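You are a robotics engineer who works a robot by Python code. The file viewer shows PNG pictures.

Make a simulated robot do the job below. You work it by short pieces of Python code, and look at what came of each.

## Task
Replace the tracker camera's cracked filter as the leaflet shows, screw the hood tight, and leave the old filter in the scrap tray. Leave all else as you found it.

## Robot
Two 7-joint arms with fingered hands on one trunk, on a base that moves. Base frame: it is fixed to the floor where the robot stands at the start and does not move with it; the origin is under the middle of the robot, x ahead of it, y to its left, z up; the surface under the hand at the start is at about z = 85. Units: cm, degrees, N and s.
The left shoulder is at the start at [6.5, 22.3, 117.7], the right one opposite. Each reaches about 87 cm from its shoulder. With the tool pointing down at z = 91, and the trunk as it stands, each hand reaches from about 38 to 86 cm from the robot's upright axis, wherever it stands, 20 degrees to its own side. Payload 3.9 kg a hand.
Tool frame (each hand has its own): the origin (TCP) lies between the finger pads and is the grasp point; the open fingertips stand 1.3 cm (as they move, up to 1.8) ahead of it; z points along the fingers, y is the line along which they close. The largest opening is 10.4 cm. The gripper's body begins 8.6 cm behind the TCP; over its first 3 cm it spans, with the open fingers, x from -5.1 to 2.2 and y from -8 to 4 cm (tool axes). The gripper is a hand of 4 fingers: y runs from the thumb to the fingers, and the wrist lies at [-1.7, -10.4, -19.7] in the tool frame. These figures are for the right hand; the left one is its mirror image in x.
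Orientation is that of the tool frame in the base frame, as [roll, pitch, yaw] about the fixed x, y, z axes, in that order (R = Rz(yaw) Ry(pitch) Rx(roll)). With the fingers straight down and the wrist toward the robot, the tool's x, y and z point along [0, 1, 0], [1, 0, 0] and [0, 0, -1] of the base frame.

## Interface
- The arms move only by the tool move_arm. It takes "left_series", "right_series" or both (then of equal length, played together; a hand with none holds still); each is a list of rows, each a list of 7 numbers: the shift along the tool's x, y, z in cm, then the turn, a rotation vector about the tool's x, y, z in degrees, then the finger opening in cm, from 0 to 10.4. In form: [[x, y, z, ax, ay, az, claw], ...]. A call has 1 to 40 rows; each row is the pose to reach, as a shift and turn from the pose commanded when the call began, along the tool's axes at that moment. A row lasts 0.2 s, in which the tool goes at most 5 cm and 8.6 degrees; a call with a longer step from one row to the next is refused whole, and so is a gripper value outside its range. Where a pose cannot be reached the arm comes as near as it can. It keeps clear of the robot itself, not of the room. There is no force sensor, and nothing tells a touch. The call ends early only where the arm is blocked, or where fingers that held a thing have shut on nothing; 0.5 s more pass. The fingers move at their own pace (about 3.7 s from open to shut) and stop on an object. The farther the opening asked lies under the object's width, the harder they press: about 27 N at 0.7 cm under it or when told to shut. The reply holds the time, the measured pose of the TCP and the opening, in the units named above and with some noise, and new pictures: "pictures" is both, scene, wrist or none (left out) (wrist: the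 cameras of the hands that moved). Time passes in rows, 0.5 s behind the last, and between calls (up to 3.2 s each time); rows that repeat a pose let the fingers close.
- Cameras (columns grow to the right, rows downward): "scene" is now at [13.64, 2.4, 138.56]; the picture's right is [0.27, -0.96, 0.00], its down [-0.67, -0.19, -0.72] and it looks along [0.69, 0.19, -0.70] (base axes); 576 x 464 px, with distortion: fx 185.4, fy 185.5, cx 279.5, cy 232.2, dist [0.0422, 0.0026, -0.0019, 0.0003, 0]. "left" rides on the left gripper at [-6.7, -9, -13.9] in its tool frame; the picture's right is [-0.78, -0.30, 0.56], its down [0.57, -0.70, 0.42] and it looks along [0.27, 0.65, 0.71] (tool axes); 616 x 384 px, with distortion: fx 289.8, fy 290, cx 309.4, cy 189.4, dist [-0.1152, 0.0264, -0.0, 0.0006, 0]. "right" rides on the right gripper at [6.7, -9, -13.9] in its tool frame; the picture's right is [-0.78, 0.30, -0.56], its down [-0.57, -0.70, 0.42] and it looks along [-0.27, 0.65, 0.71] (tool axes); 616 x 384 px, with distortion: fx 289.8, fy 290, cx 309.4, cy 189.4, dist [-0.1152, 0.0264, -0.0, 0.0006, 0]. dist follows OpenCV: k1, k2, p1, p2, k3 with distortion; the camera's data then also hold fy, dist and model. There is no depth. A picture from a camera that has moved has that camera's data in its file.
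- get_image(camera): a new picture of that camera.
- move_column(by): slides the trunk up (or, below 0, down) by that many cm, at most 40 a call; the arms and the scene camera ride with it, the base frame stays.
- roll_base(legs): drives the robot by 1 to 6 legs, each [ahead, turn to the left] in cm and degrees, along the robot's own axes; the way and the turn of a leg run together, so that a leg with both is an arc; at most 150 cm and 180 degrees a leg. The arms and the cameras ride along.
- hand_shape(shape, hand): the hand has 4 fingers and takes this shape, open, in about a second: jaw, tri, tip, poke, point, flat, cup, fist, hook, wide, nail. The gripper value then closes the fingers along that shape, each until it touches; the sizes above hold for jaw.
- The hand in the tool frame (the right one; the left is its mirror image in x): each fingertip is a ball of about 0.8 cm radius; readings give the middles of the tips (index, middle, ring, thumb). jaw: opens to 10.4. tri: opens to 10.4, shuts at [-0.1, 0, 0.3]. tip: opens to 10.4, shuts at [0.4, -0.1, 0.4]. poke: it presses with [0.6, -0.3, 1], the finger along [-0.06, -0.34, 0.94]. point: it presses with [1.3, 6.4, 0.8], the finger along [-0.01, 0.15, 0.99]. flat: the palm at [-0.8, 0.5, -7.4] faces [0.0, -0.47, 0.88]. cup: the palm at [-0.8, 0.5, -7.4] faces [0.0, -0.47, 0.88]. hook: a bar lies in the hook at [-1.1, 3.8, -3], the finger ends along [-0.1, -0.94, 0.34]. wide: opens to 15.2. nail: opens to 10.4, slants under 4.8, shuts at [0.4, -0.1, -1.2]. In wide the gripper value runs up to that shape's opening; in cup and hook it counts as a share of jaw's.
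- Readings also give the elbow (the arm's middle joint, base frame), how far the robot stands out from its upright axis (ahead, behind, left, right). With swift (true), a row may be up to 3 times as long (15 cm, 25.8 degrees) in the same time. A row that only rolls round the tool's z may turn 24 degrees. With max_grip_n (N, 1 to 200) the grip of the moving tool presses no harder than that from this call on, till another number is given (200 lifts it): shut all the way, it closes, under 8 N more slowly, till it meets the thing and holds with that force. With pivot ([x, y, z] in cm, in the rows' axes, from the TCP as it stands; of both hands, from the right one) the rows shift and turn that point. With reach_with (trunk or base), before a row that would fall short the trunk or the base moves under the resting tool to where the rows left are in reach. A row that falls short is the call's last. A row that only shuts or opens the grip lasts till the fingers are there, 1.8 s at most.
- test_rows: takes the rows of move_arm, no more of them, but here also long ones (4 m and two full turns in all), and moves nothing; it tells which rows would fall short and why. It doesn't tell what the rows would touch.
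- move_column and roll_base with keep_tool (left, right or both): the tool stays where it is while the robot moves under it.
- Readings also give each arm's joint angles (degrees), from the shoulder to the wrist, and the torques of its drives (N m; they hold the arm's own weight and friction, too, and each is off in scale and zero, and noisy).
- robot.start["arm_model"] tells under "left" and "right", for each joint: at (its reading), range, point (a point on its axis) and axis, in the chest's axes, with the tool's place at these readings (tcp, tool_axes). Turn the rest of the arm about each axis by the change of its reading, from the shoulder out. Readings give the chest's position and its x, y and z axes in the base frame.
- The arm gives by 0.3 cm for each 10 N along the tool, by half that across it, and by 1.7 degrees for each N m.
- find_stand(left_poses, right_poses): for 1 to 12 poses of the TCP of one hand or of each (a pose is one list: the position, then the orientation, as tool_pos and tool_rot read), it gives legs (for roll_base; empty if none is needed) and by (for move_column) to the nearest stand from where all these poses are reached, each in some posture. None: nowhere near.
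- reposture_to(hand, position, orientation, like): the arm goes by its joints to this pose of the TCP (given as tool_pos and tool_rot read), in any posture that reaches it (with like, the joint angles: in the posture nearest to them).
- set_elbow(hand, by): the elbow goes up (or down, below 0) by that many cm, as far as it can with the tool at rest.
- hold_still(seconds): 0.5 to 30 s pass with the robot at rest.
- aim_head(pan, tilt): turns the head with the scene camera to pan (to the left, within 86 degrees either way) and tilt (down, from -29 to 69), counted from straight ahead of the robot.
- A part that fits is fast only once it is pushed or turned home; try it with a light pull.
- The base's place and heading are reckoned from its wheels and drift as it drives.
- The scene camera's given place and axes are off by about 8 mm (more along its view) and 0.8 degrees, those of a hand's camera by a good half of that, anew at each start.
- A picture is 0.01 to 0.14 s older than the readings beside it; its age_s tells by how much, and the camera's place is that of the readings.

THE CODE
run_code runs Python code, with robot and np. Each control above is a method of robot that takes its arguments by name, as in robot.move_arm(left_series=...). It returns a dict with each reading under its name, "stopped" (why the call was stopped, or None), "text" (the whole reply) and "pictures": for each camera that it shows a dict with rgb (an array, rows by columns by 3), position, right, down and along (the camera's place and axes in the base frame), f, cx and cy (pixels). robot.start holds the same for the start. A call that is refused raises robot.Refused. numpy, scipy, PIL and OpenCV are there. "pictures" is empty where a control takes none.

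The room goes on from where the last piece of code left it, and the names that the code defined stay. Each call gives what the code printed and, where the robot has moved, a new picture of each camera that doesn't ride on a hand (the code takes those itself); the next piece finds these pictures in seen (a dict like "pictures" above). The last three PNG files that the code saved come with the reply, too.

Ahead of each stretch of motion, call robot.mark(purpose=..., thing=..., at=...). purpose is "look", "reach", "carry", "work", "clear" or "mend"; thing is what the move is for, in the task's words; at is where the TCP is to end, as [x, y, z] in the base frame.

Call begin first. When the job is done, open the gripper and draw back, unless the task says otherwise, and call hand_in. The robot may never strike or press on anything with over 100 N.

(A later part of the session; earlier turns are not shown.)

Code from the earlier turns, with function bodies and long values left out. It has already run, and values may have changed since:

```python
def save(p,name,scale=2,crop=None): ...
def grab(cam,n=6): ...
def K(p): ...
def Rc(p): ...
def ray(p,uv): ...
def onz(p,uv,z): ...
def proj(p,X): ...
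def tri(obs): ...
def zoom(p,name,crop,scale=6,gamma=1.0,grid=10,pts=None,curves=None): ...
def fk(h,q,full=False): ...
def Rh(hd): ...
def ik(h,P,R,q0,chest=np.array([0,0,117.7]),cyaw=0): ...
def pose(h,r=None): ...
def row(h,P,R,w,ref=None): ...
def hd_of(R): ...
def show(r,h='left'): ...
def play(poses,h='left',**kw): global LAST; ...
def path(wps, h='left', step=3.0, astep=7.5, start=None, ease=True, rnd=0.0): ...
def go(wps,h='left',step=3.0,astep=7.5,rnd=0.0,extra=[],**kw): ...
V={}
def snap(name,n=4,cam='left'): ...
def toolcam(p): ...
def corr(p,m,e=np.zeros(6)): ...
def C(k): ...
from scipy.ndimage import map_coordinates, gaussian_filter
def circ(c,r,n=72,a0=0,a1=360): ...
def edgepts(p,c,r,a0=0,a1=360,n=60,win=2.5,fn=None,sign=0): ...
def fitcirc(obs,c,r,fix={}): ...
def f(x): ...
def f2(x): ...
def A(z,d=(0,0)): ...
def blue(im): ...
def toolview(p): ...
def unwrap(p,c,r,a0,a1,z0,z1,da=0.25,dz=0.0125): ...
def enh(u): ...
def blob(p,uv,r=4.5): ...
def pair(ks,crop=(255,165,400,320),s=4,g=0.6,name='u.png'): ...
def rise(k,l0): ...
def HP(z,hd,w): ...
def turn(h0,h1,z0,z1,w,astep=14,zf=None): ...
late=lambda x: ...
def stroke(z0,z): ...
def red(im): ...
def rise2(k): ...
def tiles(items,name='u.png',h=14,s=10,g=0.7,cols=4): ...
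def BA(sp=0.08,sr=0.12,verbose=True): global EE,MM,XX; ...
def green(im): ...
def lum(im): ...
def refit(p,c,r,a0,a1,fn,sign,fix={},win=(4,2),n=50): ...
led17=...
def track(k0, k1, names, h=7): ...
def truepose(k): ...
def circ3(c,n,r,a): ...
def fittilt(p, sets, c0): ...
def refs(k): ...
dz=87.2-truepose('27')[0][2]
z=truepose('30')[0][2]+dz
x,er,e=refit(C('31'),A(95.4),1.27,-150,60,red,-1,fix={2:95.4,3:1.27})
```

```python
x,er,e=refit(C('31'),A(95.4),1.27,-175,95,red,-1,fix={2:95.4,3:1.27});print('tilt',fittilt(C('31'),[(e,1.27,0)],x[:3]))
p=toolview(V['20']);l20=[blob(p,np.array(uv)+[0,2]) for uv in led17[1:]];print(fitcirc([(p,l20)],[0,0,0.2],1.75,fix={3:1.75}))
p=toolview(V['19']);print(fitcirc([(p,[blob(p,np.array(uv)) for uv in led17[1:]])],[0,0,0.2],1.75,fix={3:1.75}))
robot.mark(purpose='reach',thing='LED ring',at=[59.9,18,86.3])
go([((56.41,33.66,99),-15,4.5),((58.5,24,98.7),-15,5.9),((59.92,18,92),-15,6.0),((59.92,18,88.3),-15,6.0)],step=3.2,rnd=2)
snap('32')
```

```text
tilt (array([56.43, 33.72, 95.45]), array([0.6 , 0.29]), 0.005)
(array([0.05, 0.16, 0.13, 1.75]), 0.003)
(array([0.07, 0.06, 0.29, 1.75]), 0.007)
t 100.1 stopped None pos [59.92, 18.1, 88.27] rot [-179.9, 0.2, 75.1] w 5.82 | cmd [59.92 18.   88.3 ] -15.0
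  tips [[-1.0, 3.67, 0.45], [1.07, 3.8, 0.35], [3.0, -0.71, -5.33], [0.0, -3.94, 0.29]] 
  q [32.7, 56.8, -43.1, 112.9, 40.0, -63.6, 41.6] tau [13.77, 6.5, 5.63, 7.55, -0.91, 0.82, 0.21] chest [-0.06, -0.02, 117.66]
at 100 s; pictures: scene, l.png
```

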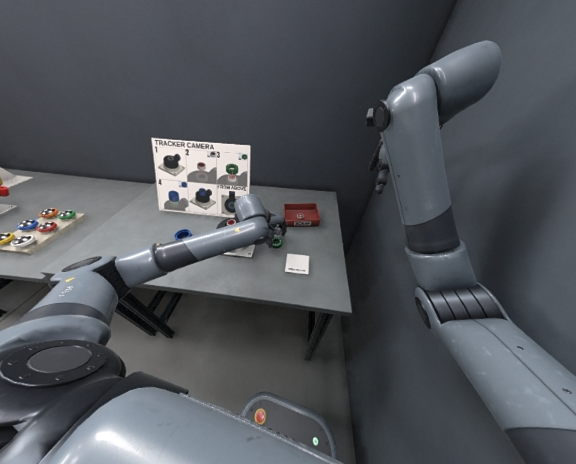

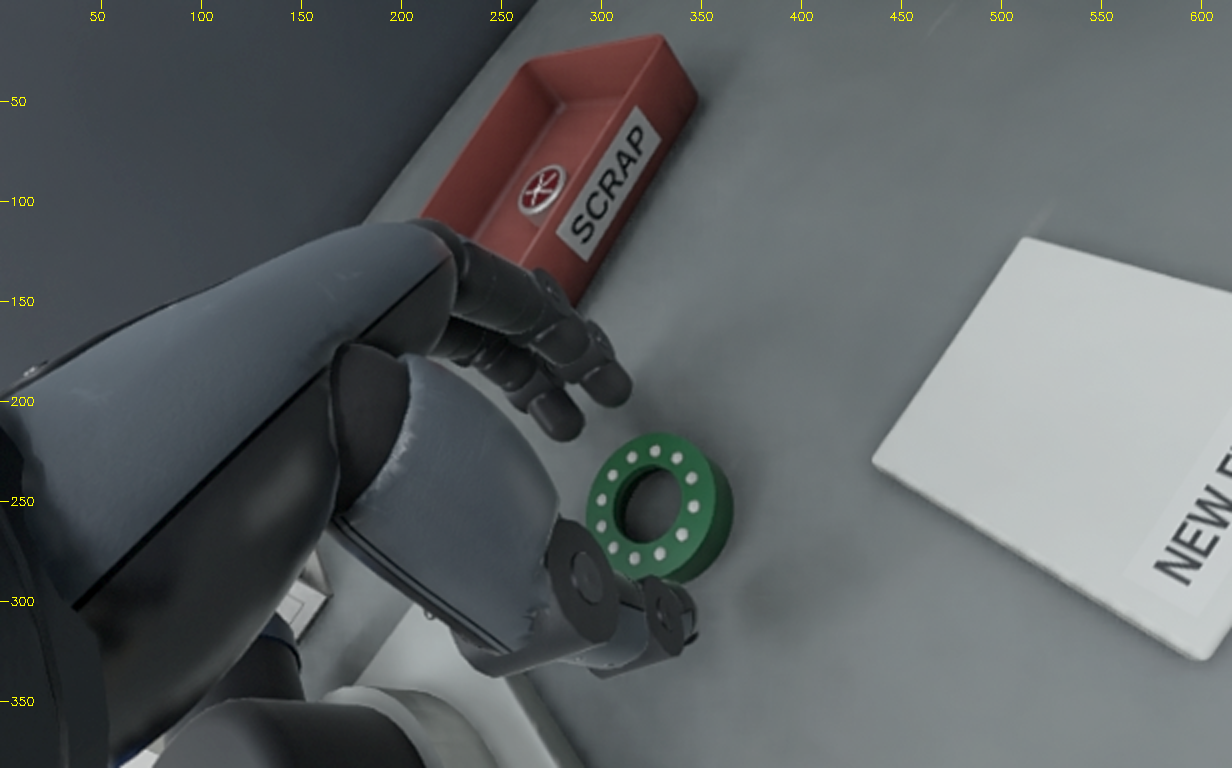

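```python
def leds(p,c,ph=None):
    # find the LED dots round a guessed centre
    g=gaussian_filter(p['rgb'][...,0].astype(float),1.2);best=None
    for a in np.arange(0,30,1.):
        uv=proj(p,circ(c,1.75,12,a,a+360));s=map_coordinates(g,[uv[:,1],uv[:,0]],order=1).sum()
        if best is None or s>best[0]: best=(s,uv)
    out=[]
    for uv in best[1]:
        b=blob(p,uv);u,v=int(round(b[0])),int(round(b[1]));im=p['rgb'].astype(float)
        ring=[im[v+dv,u+du] for du,dv in [(4,3),(-4,3),(4,-3),(-4,-3),(0,5),(0,-5)]]
        if sum(q[1]>1.25*q[0] for q in ring)>=6 and im[v,u,0]>1.5*np.mean([q[0] for q in ring]): out.append(b)
    return out
p=toolview(V['32']);l=leds(p,[0.1,0.15,-1.85]);print(len(l),fitcirc([(p,l)],[0,0,-1.8],1.75,fix={3:1.75}),fitcirc([(p,l)],[0,0,-1.8],1.75,fix={2:-1.82}))
play([(np.array([60.0,18.05,z]),Rh(-15),w) for z,w in [(87.6,6),(86.7,6),(86.27,6),(86.27,3.4),(86.27,3.4)]],max_grip_n=10)
snap('33');pair(['19','33'])
p=toolview(V['33']);l=leds(p,[0.05,0.1,0.2]);print(len(l),fitcirc([(p,l)],[0,0,0.2],1.75,fix={3:1.75}),fittilt(p,[(l,1.75,0)],[0,0,0.2]))
```

```text
12 (array([ 0.07,  0.01, -1.73,  1.75]), 0.003) (array([ 0.12,  0.05, -1.82,  1.76]), 0.003)
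t 102.3 stopped None pos [59.92, 17.92, 86.28] rot [-180.0, 0.2, 75.1] w 4.13 | cmd [60.   18.05 86.27] -15.0
  tips [[-0.94, 2.89, 0.47], [1.15, 2.9, 0.41], [2.96, -0.65, -6.05], [0.1, -2.82, 0.27]] 
  q [31.6, 55.5, -44.3, 111.1, 37.8, -61.7, 41.7] tau [12.41, 5.94, 4.59, 6.84, -0.7, 0.54, 0.19] chest [-0.09, -0.04, 117.66]
8 (array([0.22, 0.17, 0.11, 1.75]), 0.003) (array([0.17, 0.14, 0.19]), array([ 0.63, -0.43]), 0.001)
at 102 s; pictures: scene, l.png, u.png
```

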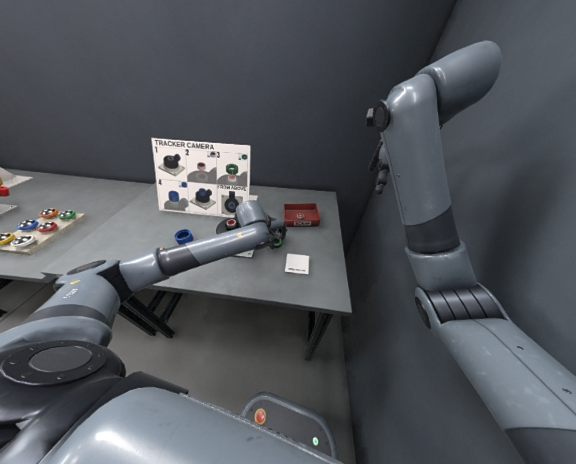

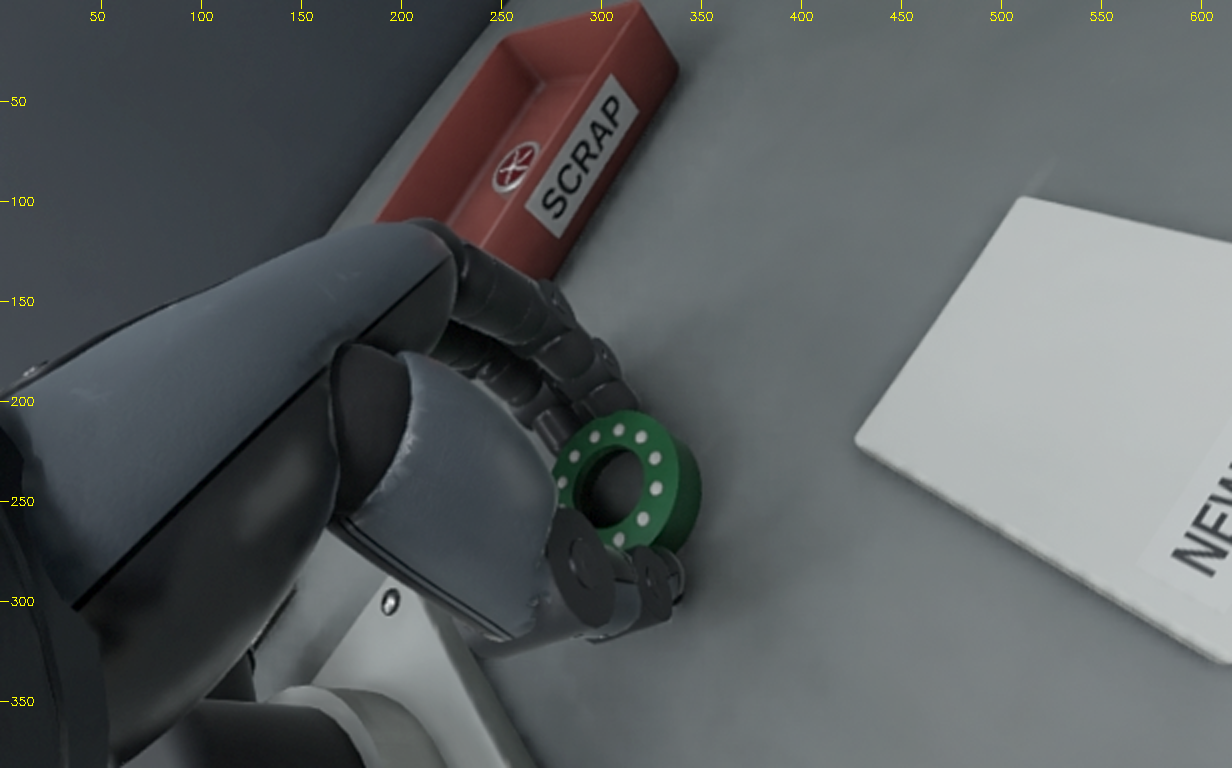

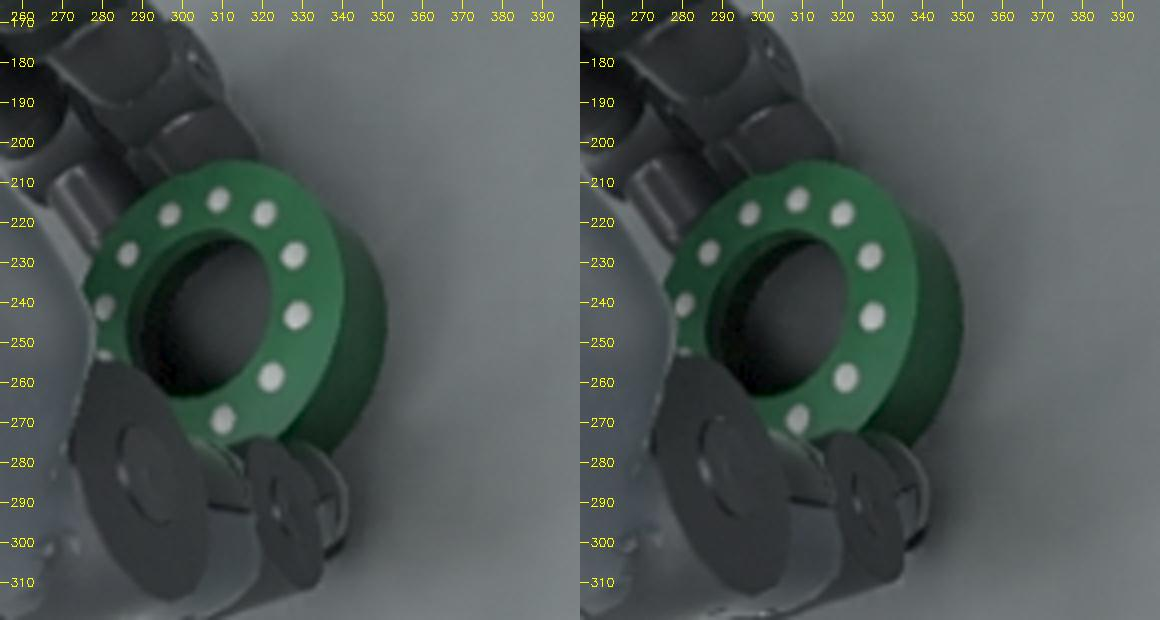

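```python
robot.mark(purpose='carry',thing='LED ring',at=[56.4,33.63,95.7])
st=(np.array([60,18.05,87.8]),Rh(-15),3.4)
ps=[(np.array([60,18.05,86.75]),Rh(-15),3.4),st]+path([((60,18.05,94),-15,3.4),((58.5,24,99.3),-15,3.4),((56.4,33.62,99.3),-15,3.4),((56.4,33.62,97.7),-15,3.4)],step=3.0,rnd=1.8,start=st)+[(np.array([56.4,33.62,97.1]),Rh(-15),3.4)]
play(ps);snap('34');pair(['33','34'],(270,195,385,310),5,0.5)
track('28','34',['cNR','sNR','cFR','cardFL','cardFR']);BA(verbose=False);refs('34')
def ringpos(k,dz=0.2):
    p=toolview(V[k]);l=leds(p,[0.15,0.12,0.2]);print(len(l),'in hand',fitcirc([(p,l)],[0,0,0.2],1.75,fix={3:1.75,2:dz}),fittilt(p,[(l,1.75,0)],[0,0,0.2]))
    z=truepose(k)[0][2]+dz;print('world',fitcirc([(C(k),l)],A(z),1.75,fix={3:1.75,2:z}))
ringpos('34');ringpos('17',0.3)
```

```text
t 105.4 stopped None pos [56.51, 33.67, 97.05] rot [-179.9, 0.2, 75.1] w 4.09 | cmd [56.4  33.62 97.1 ] -15.0
  tips [[-0.92, 2.9, 0.4], [1.15, 2.9, 0.41], [3.01, -0.41, -6.49], [0.1, -2.82, 0.27]] 
  q [16.6, 83.1, -17.7, 118.7, 69.5, -57.0, 24.7] tau [11.9, 8.78, 5.98, 2.84, -0.85, 0.8, 0.2] chest [0.01, 0.09, 117.7]
  34 cNR [516.25 246.85] [ 1.25 -0.5 ] 0.997
  34 sNR [493.19 250.68] [ 1.   -0.25] 0.978
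  34 cFR [370.61 170.13] [ 0.25 -0.25] 0.991
  34 cardFL [547.18 103.61] [ 0.5  -0.75] 0.998
  34 cardFR [589.61  36.66] [ 0.25 -0.75] 0.999
cost 99.87623720560589 dof 219 m [-0.01  0.12  0.53 -0.24  0.23  0.26] sd [0.05 0.06 0.07 0.12 0.08 0.1 ]
34 TCP [56.36 33.64 97.08] cmd [56.4  33.62 97.1 ] boss foot [56.54 33.73 93.05  2.41] 0.007 body [56.37 33.88 92.6   6.1 ] 0.016
9 in hand (array([0.14, 0.15, 0.2 , 1.75]), 0.005) (array([0.16, 0.15, 0.18]), array([ 0.8 , -0.42]), 0.002)
world (array([56.54, 33.74, 97.28,  1.75]), 0.007)
8 in hand (array([0.06, 0.04, 0.3 , 1.75]), 0.006) (array([0.1 , 0.07, 0.24]), array([-0.1 , -1.03]), 0.001)
world (array([56.5 , 33.83, 95.87,  1.75]), 0.008)
at 105 s; pictures: scene, l.png, u.png
```

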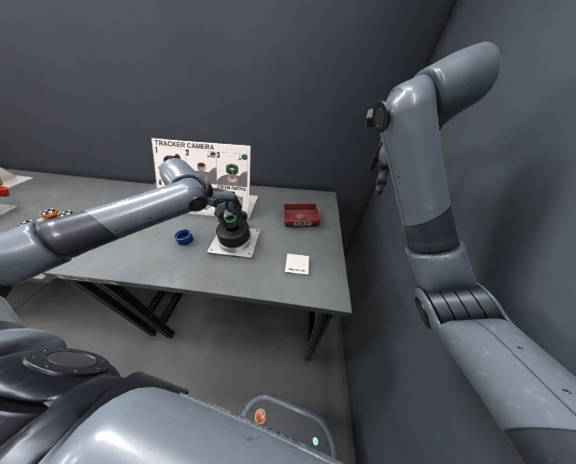

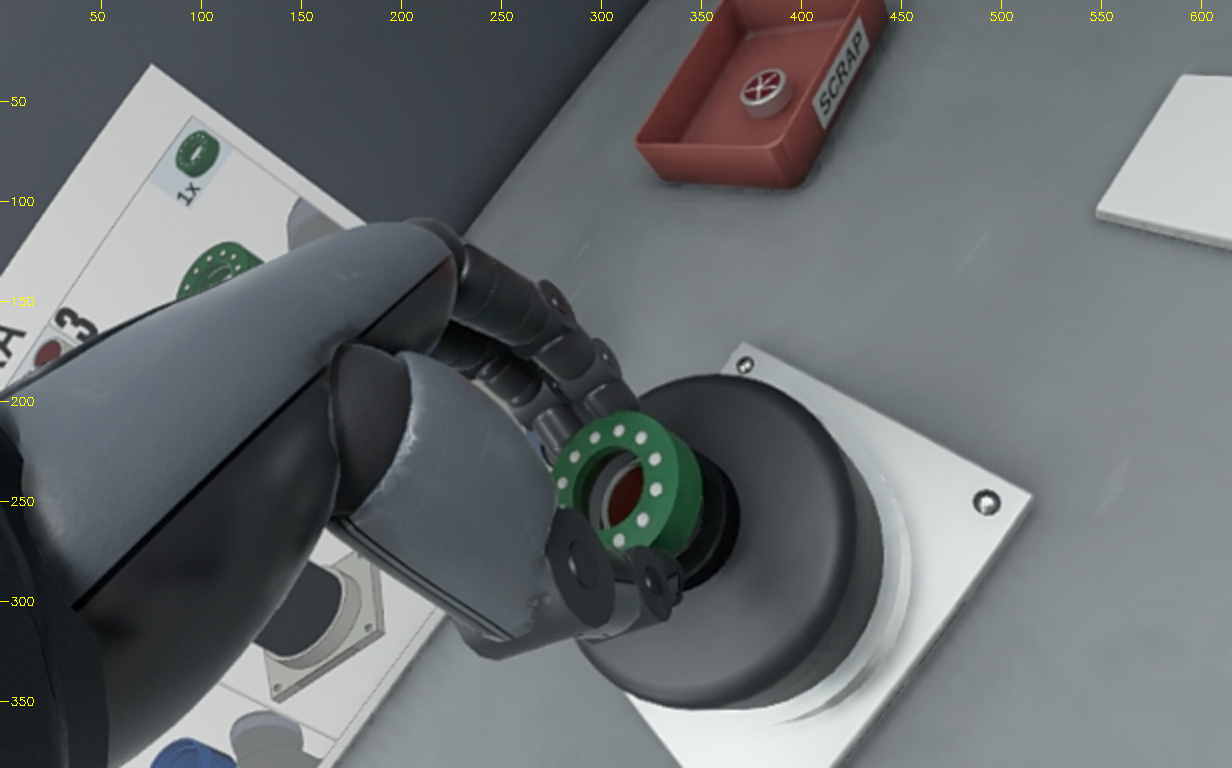

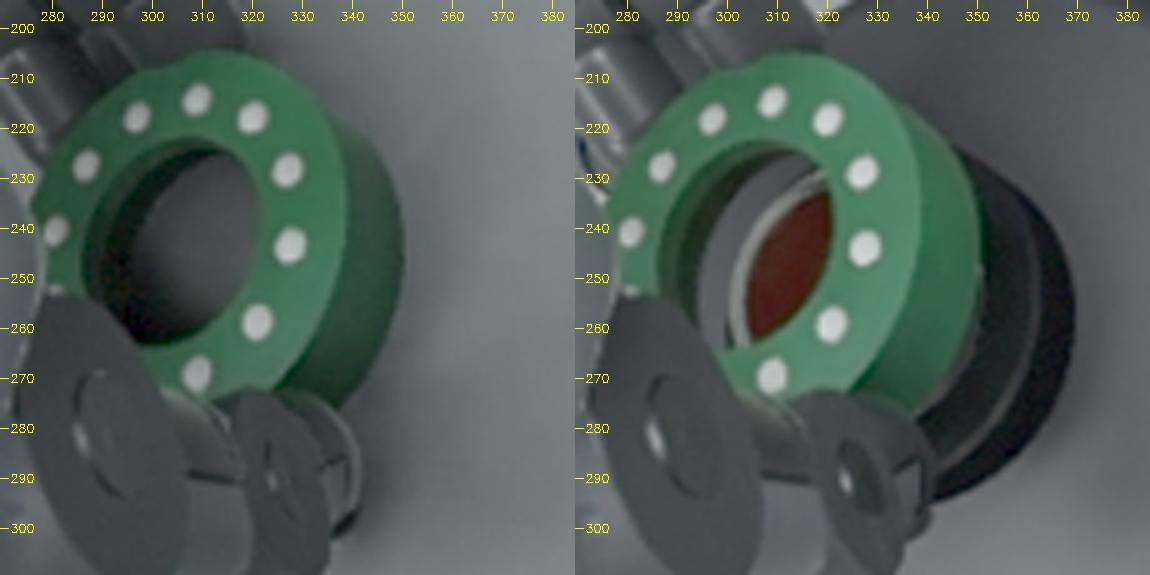

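```python
play([(np.array([56.4,33.63,z]),Rh(-15),3.4) for z in (96.75,96.35,95.95,95.6)])
snap('35');pair(['17','35'],(270,195,385,310),5,0.5)
track('17','35',['cNR','sNR','cFR','cardFL','cardFR']);BA(verbose=False);refs('35');ringpos('35')
```

```text
t 106.5 stopped None pos [56.53, 33.64, 95.6] rot [-179.9, 0.2, 75.1] w 4.09 | cmd [56.4  33.63 95.6 ] -15.0
  tips [[-0.92, 2.9, 0.4], [1.15, 2.9, 0.41], [3.01, -0.41, -6.49], [0.1, -2.82, 0.27]] 
  q [15.8, 81.9, -18.9, 118.2, 67.5, -55.8, 24.7] tau [11.14, 8.86, 5.53, 3.56, -0.69, 0.77, 0.28] chest [-0.0, 0.08, 117.7]
  35 cNR [516.5  241.28] [-1.75  0.  ] 0.995
  35 sNR [492.53 245.23] [-1.75  0.  ] 0.971
  35 cFR [364.89 162.74] [-1.  0.] 0.995
  35 cardFL [548.82  91.88] [-1.25  0.25] 0.989
  35 cardFR [593.98  21.62] [-1.25  0.5 ] 0.998
cost 101.64032992840896 dof 229 m [-0.01  0.12  0.53 -0.24  0.23  0.26] sd [0.05 0.06 0.07 0.12 0.08 0.1 ]
35 TCP [56.43 33.65 95.55] cmd [56.4  33.63 95.6 ] boss foot [56.55 33.71 93.05  2.41] 0.006 body [56.4  33.88 92.6   6.1 ] 0.015
9 in hand (array([0.15, 0.15, 0.2 , 1.75]), 0.005) (array([0.2 , 0.18, 0.13]), array([ 0.05, -0.73]), 0.001)
world (array([56.62, 33.76, 95.75,  1.75]), 0.007)
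at 106 s; pictures: scene, l.png, u.png
```

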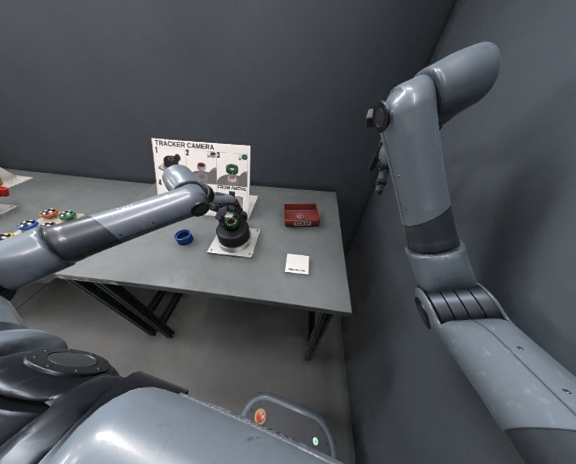

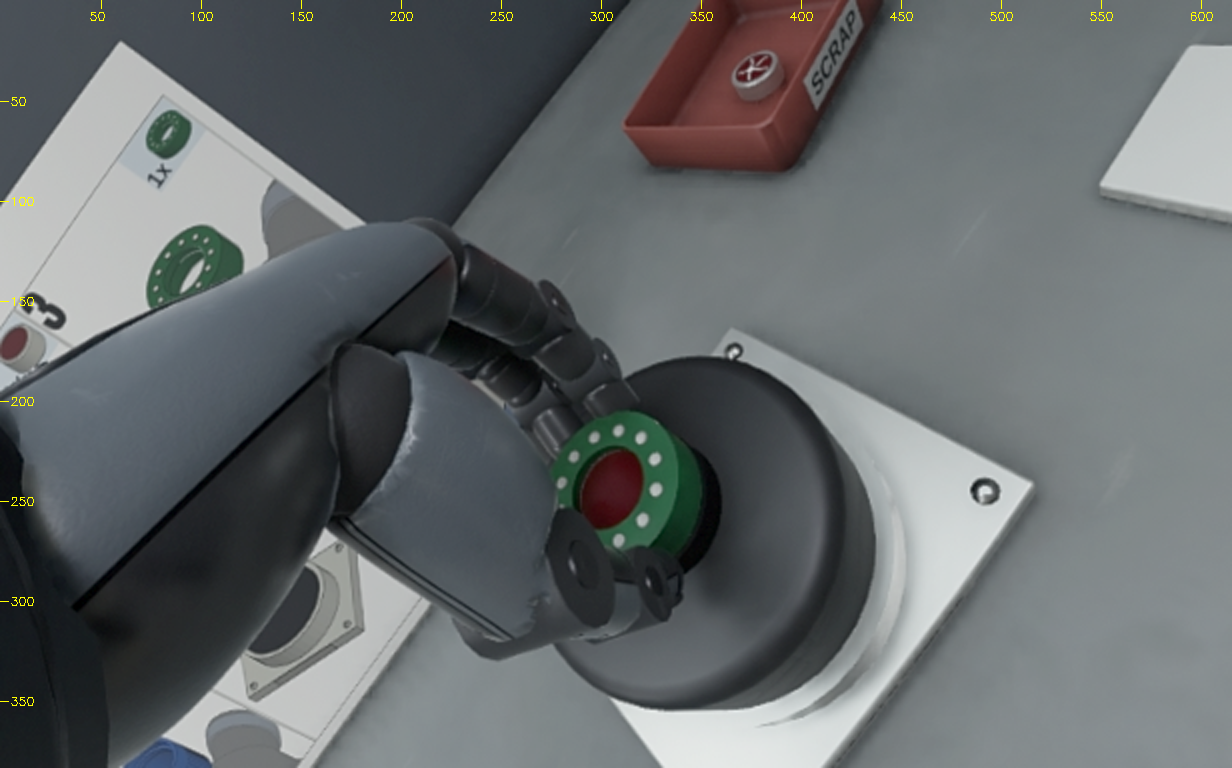

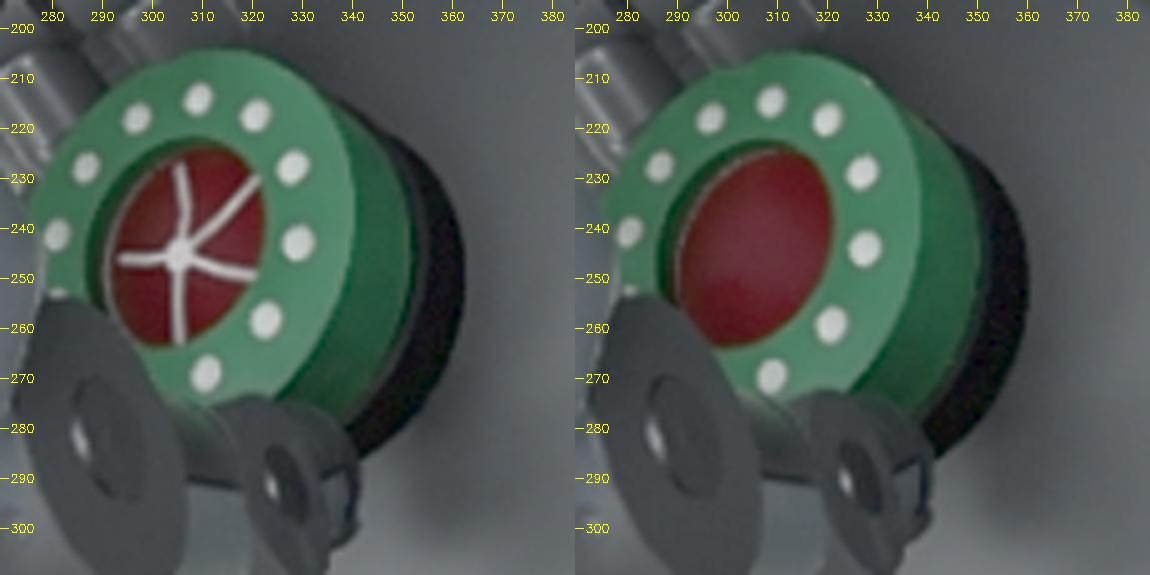

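```python
robot.mark(purpose='clear',thing='LED ring',at=[56.4,33.63,99.5])
play([(np.array([56.36,33.63,95.6]),Rh(-15),6.2)])
snap('36');pair(['35','36'],(270,195,385,310),5,0.5)
track('35','36',['cNR','sNR','cFR','cardFL','cardFR']);BA(verbose=False);refs('36');ringpos('36')
robot.mark(purpose='reach',thing='hood',at=[51.88,53.08,87.2])
go([((56.36,33.63,100),-15,6.4),((53.5,45,99),22,7.0),((51.88,53.08,93),50,7.0),((51.88,53.08,90.3),50,7.0)],step=3.2,rnd=2)
snap('37')
def hoodin(k,z,fixz=False):
    p=toolview(V[k]);x=np.array([0,0.12,z,2.92])
    for w in (5,2.5):
        e=edgepts(p,x[:3],2.92,-65,25,40,w,blue,-1)
        e2=edgepts(p,x[:3],2.92,-165,-90,30,min(w,3),lambda im:im.sum(2),-1)
        x,er=fitcirc([(p,np.r_[e,e2])],x[:3],2.92,fix={3:2.92,2:z} if fixz else {3:2.92})
    eb=edgepts(p,x[:3]-[0,0,3.35],2.92,-155,-95,40,4,blue,-1)
    b,er3=fitcirc([(p,eb)],x[:3],2.92,fix={0:x[0],1:x[1],3:2.93});print(k,'hood top',x,er,'bottom',round(b[2],2),er3,'tilt',fittilt(p,[(np.r_[e,e2],2.92,0),(eb,2.93,-3.38)],x[:3]))
    return x
hoodin('13',1.2);hoodin('15',1.2);hoodin('37',-1.9);hoodin('37',-1.9,True)
```

```text
t 108.0 stopped None pos [56.49, 33.73, 95.54] rot [-179.9, 0.2, 75.1] w 6.13 | cmd [56.36 33.63 95.6 ] -15.0
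  tips [[-1.01, 3.93, 0.45], [1.11, 3.86, 0.5], [3.0, -0.69, -5.33], [0.0, -4.01, 0.29]] 
  q [15.6, 82.0, -18.8, 118.4, 67.5, -55.7, 24.9] tau [11.58, 8.76, 5.84, 3.31, -0.84, 0.91, 0.17] chest [0.02, 0.08, 117.7]
  36 cNR [515.14 240.79] [1.25 1.25] 0.996
  36 sNR [491.36 244.73] [1.25 1.25] 0.978
  36 cFR [364.21 162.6 ] [0.5  0.75] 0.997
  36 cardFL [547.67  91.6 ] [1.25 0.25] 0.989
  36 cardFR [592.75  21.46] [ 1.5  -0.25] 0.999
cost 104.76077515552457 dof 239 m [-0.01  0.12  0.53 -0.24  0.22  0.25] sd [0.05 0.06 0.07 0.12 0.08 0.1 ]
36 TCP [56.33 33.63 95.53] cmd [56.36 33.63 95.6 ] boss foot [56.53 33.72 93.05  2.41] 0.006 body [56.31 33.8  92.6   6.1 ] 0.032
8 in hand (array([0.17, 0.17, 0.2 , 1.75]), 0.004) (array([0.19, 0.18, 0.18]), array([ 0.09, -0.46]), 0.001)
world (array([56.53, 33.75, 95.73,  1.75]), 0.004)
t 110.8 stopped None pos [51.94, 53.08, 90.19] rot [-179.7, 0.1, 140.2] w 6.94 | cmd [51.88 53.08 90.3 ] 50.0
  tips [[-1.1, 4.22, 0.43], [1.11, 4.23, 0.29], [3.0, -0.69, -5.33], [0.12, -4.24, 0.31]] 
  q [-1.6, 85.2, -14.1, 109.8, 42.6, -68.3, 82.8] tau [9.24, 10.85, 6.0, 3.55, -1.06, 0.46, 0.23] chest [0.09, 0.07, 117.54]
13 hood top [0.09 0.32 1.11 2.92] 0.007 bottom -2.28 0.004 tilt (array([0.09, 0.33, 1.1 ]), array([-0.16,  0.25]), 0.006)
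15 hood top [0.02 0.29 1.07 2.92] 0.007 bottom -2.19 0.01 tilt (array([0.1 , 0.34, 0.97]), array([-0.41, -0.57]), 0.01)
37 hood top [-0.02  0.21 -1.88  2.92] 0.007 bottom -5.09 0.009 tilt (array([ 0.07,  0.25, -2.01]), array([-0.38, -0.95]), 0.006)
37 hood top [-0.    0.21 -1.9   2.92] 0.007 bottom -5.12 0.009 tilt (array([ 0.07,  0.25, -2.01]), array([-0.33, -0.99]), 0.006)
at 111 s; pictures: scene, u.png, l.png
```

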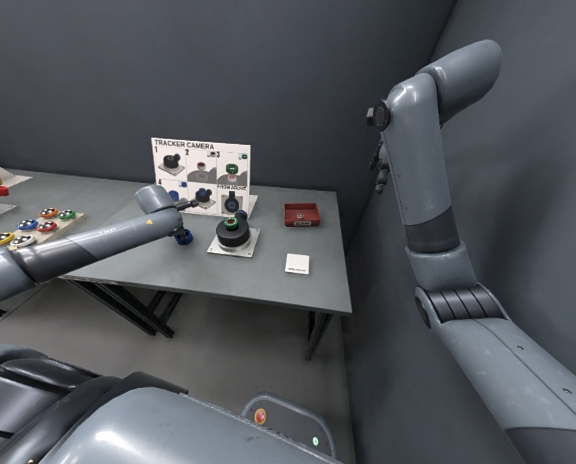

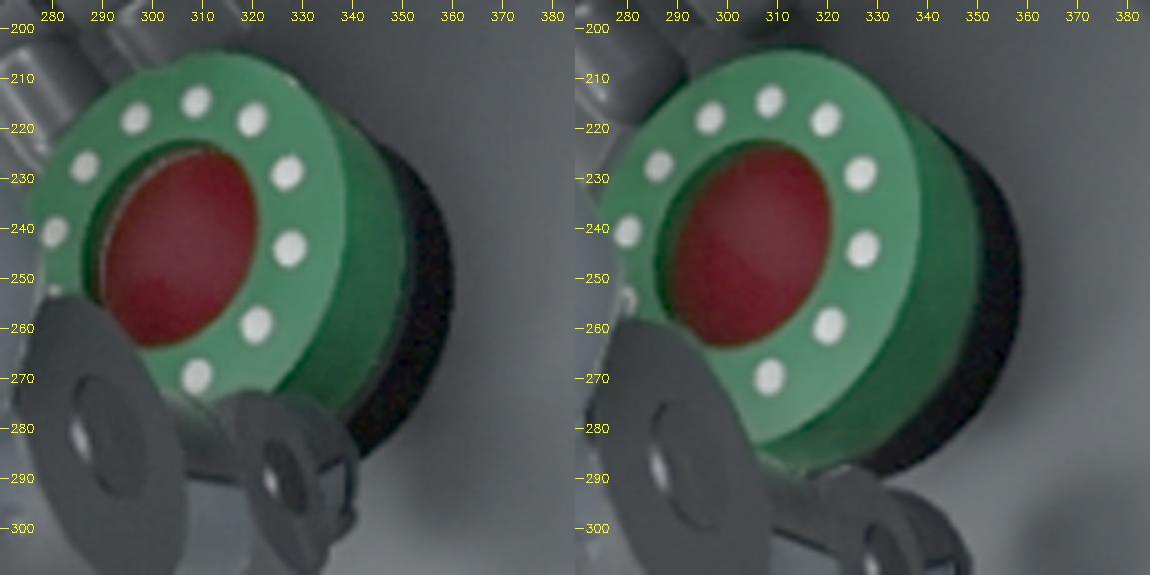

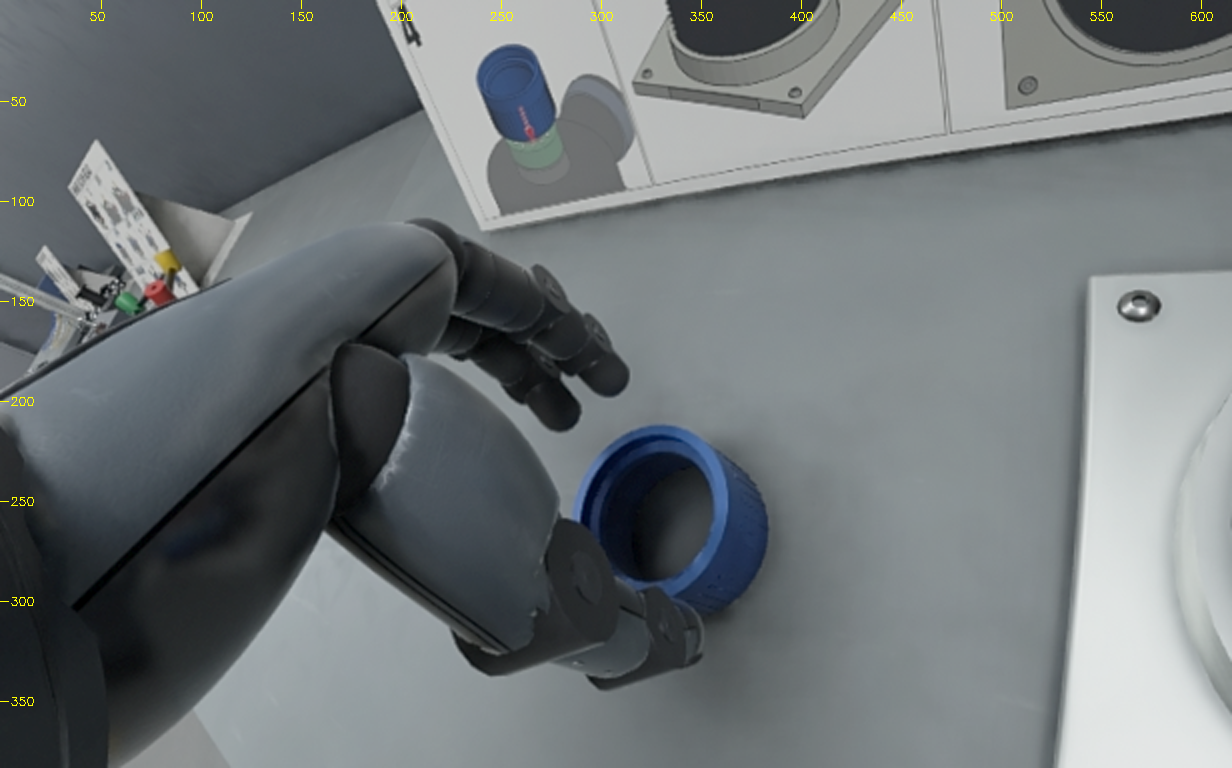

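```python
go([((51.83,53.1,87.15),50,6.8)],step=1.3,extra=[4.0,4.0],max_grip_n=200)
snap('38');pair(['14','38']);hoodin('38',1.2)
```

```text
t 113.5 stopped None pos [51.91, 53.25, 87.01] rot [-179.7, 0.1, 140.2] w 4.43 | cmd [51.83 53.1  87.15] 50.0
  tips [[-1.09, 3.07, 0.43], [1.02, 3.19, 0.45], [3.01, -0.7, -6.07], [0.02, -3.37, 0.37]] 
  q [-0.9, 81.8, -17.6, 107.6, 38.2, -66.5, 83.5] tau [9.25, 10.78, 6.08, 4.15, -0.97, 0.41, 0.24] chest [0.07, 0.07, 117.54]
38 hood top [-0.03  0.11  1.3   2.92] 0.006 bottom -1.93 0.01 tilt (array([0.09, 0.16, 1.15]), array([-0.59, -0.62]), 0.009)
at 113 s; pictures: scene, l.png, u.png
```

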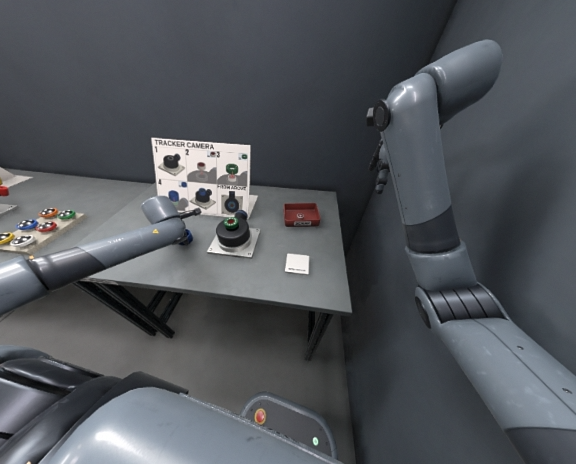

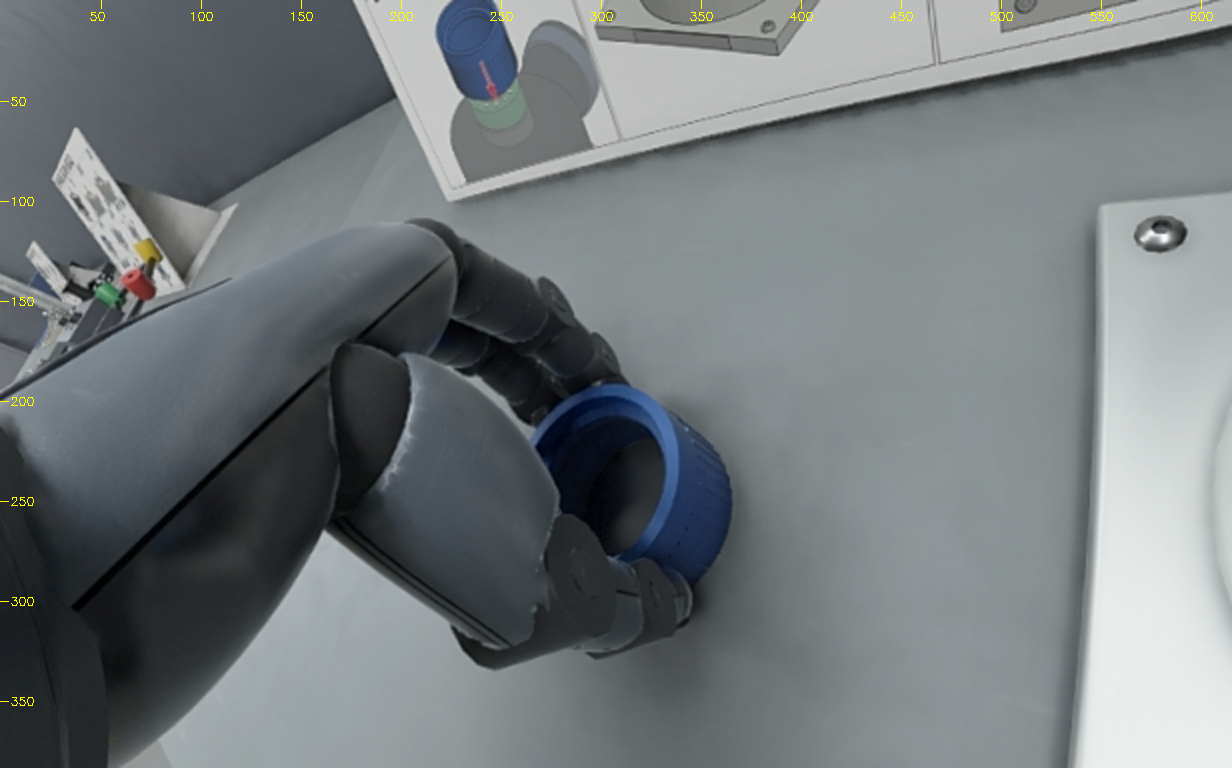

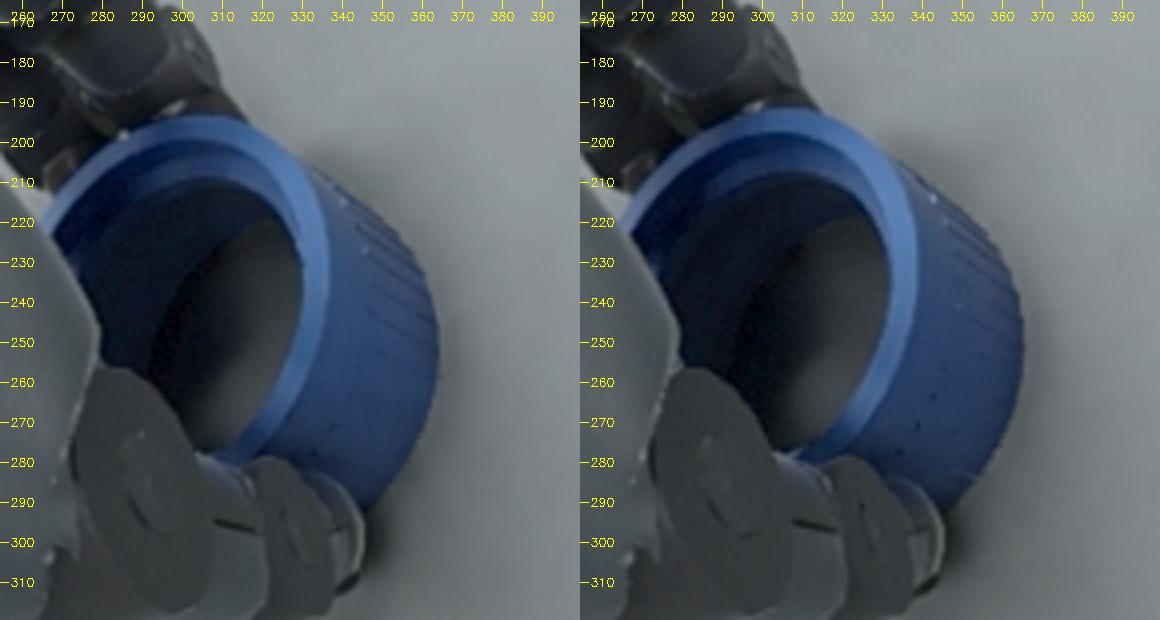

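```python
robot.mark(purpose='carry',thing='hood',at=[56.68,33.64,96.0])
st=(np.array([51.83,53.1,88.8]),Rh(50),4.0)
ps=[(np.array([51.83,53.1,87.7]),Rh(50),4.0),st]+path([((52,52.5,95),52,4.0),((54,43,100.6),57,4.0),((56.68,33.64,100.6),60,4.0),((56.68,33.64,99.0),60,4.0)],step=3.0,rnd=1.8,start=st)+[(np.array([56.68,33.64,98.4]),Rh(60),4.0)]
play(ps);snap('39');pair(['13','39'])
track('13','39',['cFR','sFR']);track('13','39',['cFL'],h=4);BA(verbose=False)
def hoodworld(k,dz=1.22):
    x=hoodin(k,dz,True);P,R=truepose(k);print('TCP',P,'cmd',V[k]['cmd'][0],'top',P+R@[x[1],x[0],-x[2]],'bottom',P+R@[x[1],x[0],-x[2]+3.3])
hoodworld('39');hoodworld('12',1.11);hoodworld('13',1.11)
for k in ['13','39']: print(k,refit(C(k),[56.55,33.76,93.05],2.41,-100,0,lum,1,fix={2:93.05,3:2.41},win=(3,2))[:2])
```

```text
t 116.8 stopped None pos [56.81, 33.62, 98.4] rot [180.0, 0.2, 149.8] w 4.54 | cmd [56.68 33.64 98.4 ] 60.0
  tips [[-1.09, 3.07, 0.43], [1.02, 3.19, 0.45], [2.99, -0.39, -6.51], [0.02, -3.37, 0.37]] 
  q [39.9, 68.7, -39.2, 117.2, 42.2, -106.7, 103.4] tau [13.76, 7.68, 5.88, 4.81, -1.11, 0.28, 0.21] chest [0.03, -0.04, 117.54]
  39 cFR [508.28 234.43] [ 1.   -0.75] 0.996
  39 sFR [489.38 243.07] [ 1.  -0.5] 0.978
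  39 cFL [340.73 191.93] [ 0.75 -0.5 ] 0.996
cost 106.38902650995507 dof 245 m [-0.01  0.12  0.54 -0.23  0.22  0.26] sd [0.05 0.06 0.07 0.12 0.08 0.1 ]
39 hood top [0.03 0.15 1.22 2.92] 0.012 bottom -2.14 0.007 tilt (array([0.  , 0.15, 1.25]), array([-0.1 , -0.27]), 0.008)
TCP [56.71 33.72 98.35] cmd [56.68 33.64 98.4 ] top [56.59 33.82 99.57] bottom [56.6  33.82 96.27]
12 hood top [0.09 0.32 1.11 2.92] 0.007 bottom -2.27 0.012 tilt (array([0.04, 0.3 , 1.19]), array([ 0.37, -0.51]), 0.007)
TCP [56.64 33.78 96.36] cmd [56.75 33.73 96.42] top [56.41 34.02 97.47] bottom [56.4  34.01 94.17]
13 hood top [0.08 0.33 1.11 2.92] 0.008 bottom -2.27 0.008 tilt (array([0.1 , 0.33, 1.09]), array([-0.16,  0.27]), 0.008)
TCP [56.76 33.75 99.93] cmd [ 56.75  33.73 100.02] top [ 56.52  33.98 101.04] bottom [56.52 33.98 97.74]
13 (array([56.56, 33.77, 93.05,  2.41]), 0.008)
39 (array([56.59, 33.75, 93.05,  2.41]), 0.007)
at 117 s; pictures: scene, l.png, u.png
```

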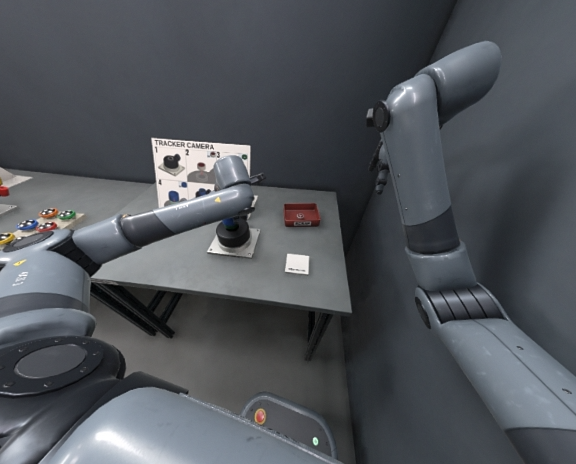

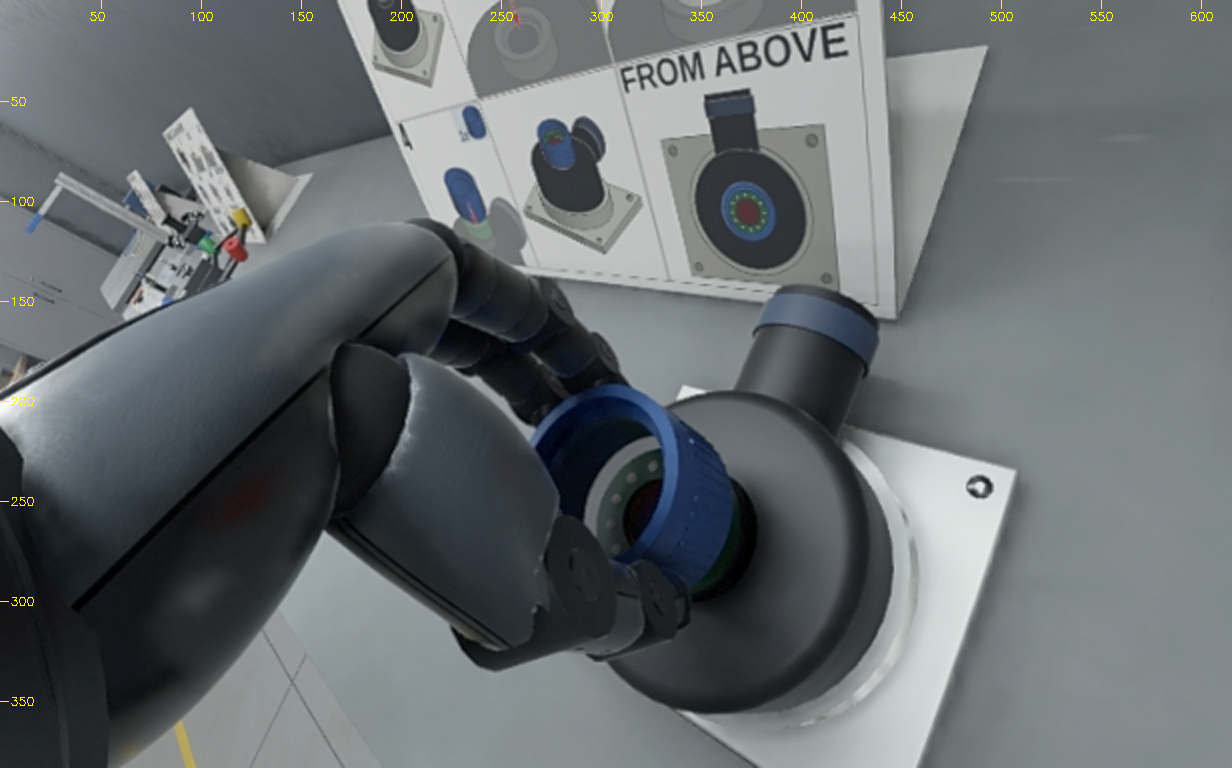

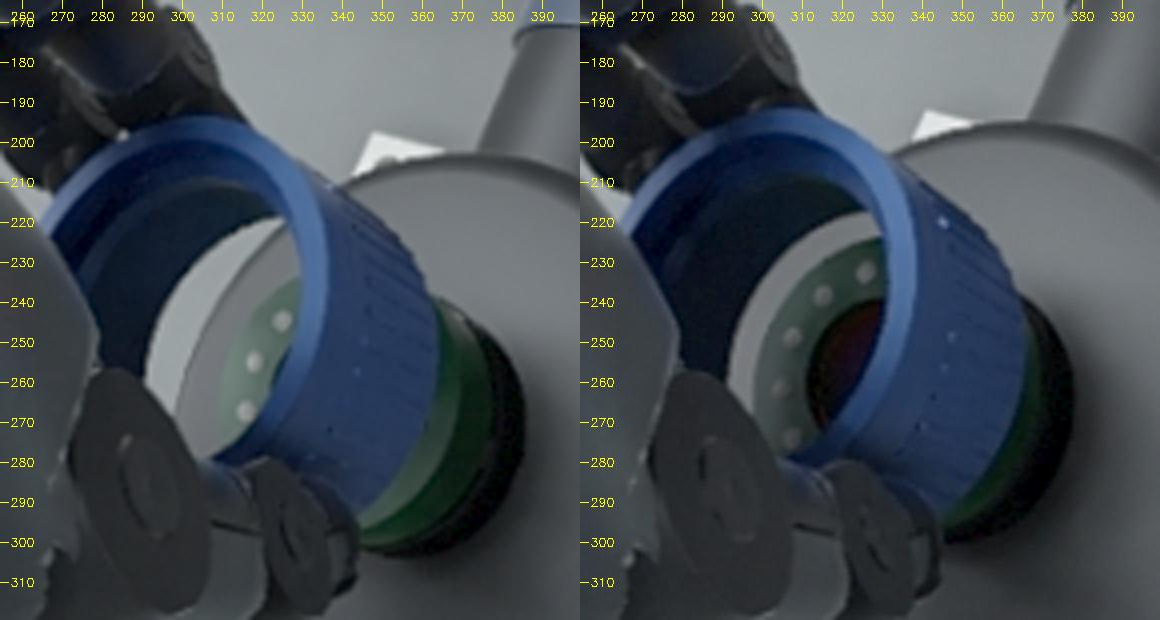

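```python
play([(np.array([56.64,33.59,z]),Rh(60),4.0) for z in (98.05,97.6,97.1,96.6,96.2,95.9)])
snap('40');pair(['11','40'])
track('12','40',['cFR','sFR']);BA(verbose=False);hoodworld('40')
for k in ['4','11','40']: rise2(k)
```

```text
t 118.3 stopped None pos [56.73, 33.87, 95.84] rot [180.0, 0.2, 149.7] w 4.58 | cmd [56.64 33.59 95.9 ] 60.0
  tips [[-1.09, 3.07, 0.43], [1.02, 3.19, 0.45], [2.99, -0.39, -6.51], [-0.07, -3.34, 0.29]] 
  q [37.9, 67.8, -40.8, 116.5, 39.7, -104.4, 104.3] tau [12.94, 7.49, 5.42, 5.22, -0.85, 0.21, 0.21] chest [0.05, 0.0, 117.55]
  40 cFR [508.05 223.86] [1.25 0.  ] 0.998
  40 sFR [487.76 234.01] [1. 0.] 0.976
cost 107.24976267107971 dof 249 m [-0.01  0.12  0.55 -0.23  0.21  0.26] sd [0.05 0.05 0.07 0.12 0.08 0.1 ]
40 hood top [0.07 0.18 1.22 2.92] 0.008 bottom -2.12 0.015 tilt (array([0.04, 0.17, 1.26]), array([ 0.02, -0.63]), 0.008)
TCP [56.67 33.76 95.9 ] cmd [56.64 33.59 95.9 ] top [56.54 33.91 97.12] bottom [56.56 33.91 93.82]
4 hole [0.013, 0.11, 0.2, 1.2] 0.021 rim 1.263 0.054 bottom -1.74 0.035
11 hole [-0.336, -0.063, 0.2, 1.2] 0.016 rim 1.465 0.054 bottom -1.282 0.001
Traceback (most recent call last):
  File "code58", line 5, in <module>
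    for k in ['4','11','40']: rise2(k)
                              ~~~~~^^^
  File "code22", line 11, in rise2
    b,er3=fitcirc([(p,edgepts(p,[x[0],x[1],-1.9],2.92,-155,-95,40,4,blue,-1))],[0,0,1.25],2.92,fix={0:x[0],1:x[1],3:2.93})
          ~~~~~~~^^^^^^^^^^^^^^^^^^^^^^^^^^^^^^^^^^^^^^^^^^^^^^^^^^^^^^^^^^^^^^^^^^^^^^^^^^^^^^^^^^^^^^^^^^^^^^^^^^^^^^^^^
  File "code11", line 27, in fitcirc
    s=least_squares(f,x0,loss='soft_l1',f_scale=0.03);return s.x,round(float(np.median(np.abs(s.fun))),3)
  File "code11", line 23, in f
    X=O+D*((x[2]-O[:,2])/D[:,2])[:,None]
                 ~^^^^^
IndexError: too many indices for array: array is 1-dimensional, but 2 were indexed
at 118 s; pictures: scene, l.png, u.png
```

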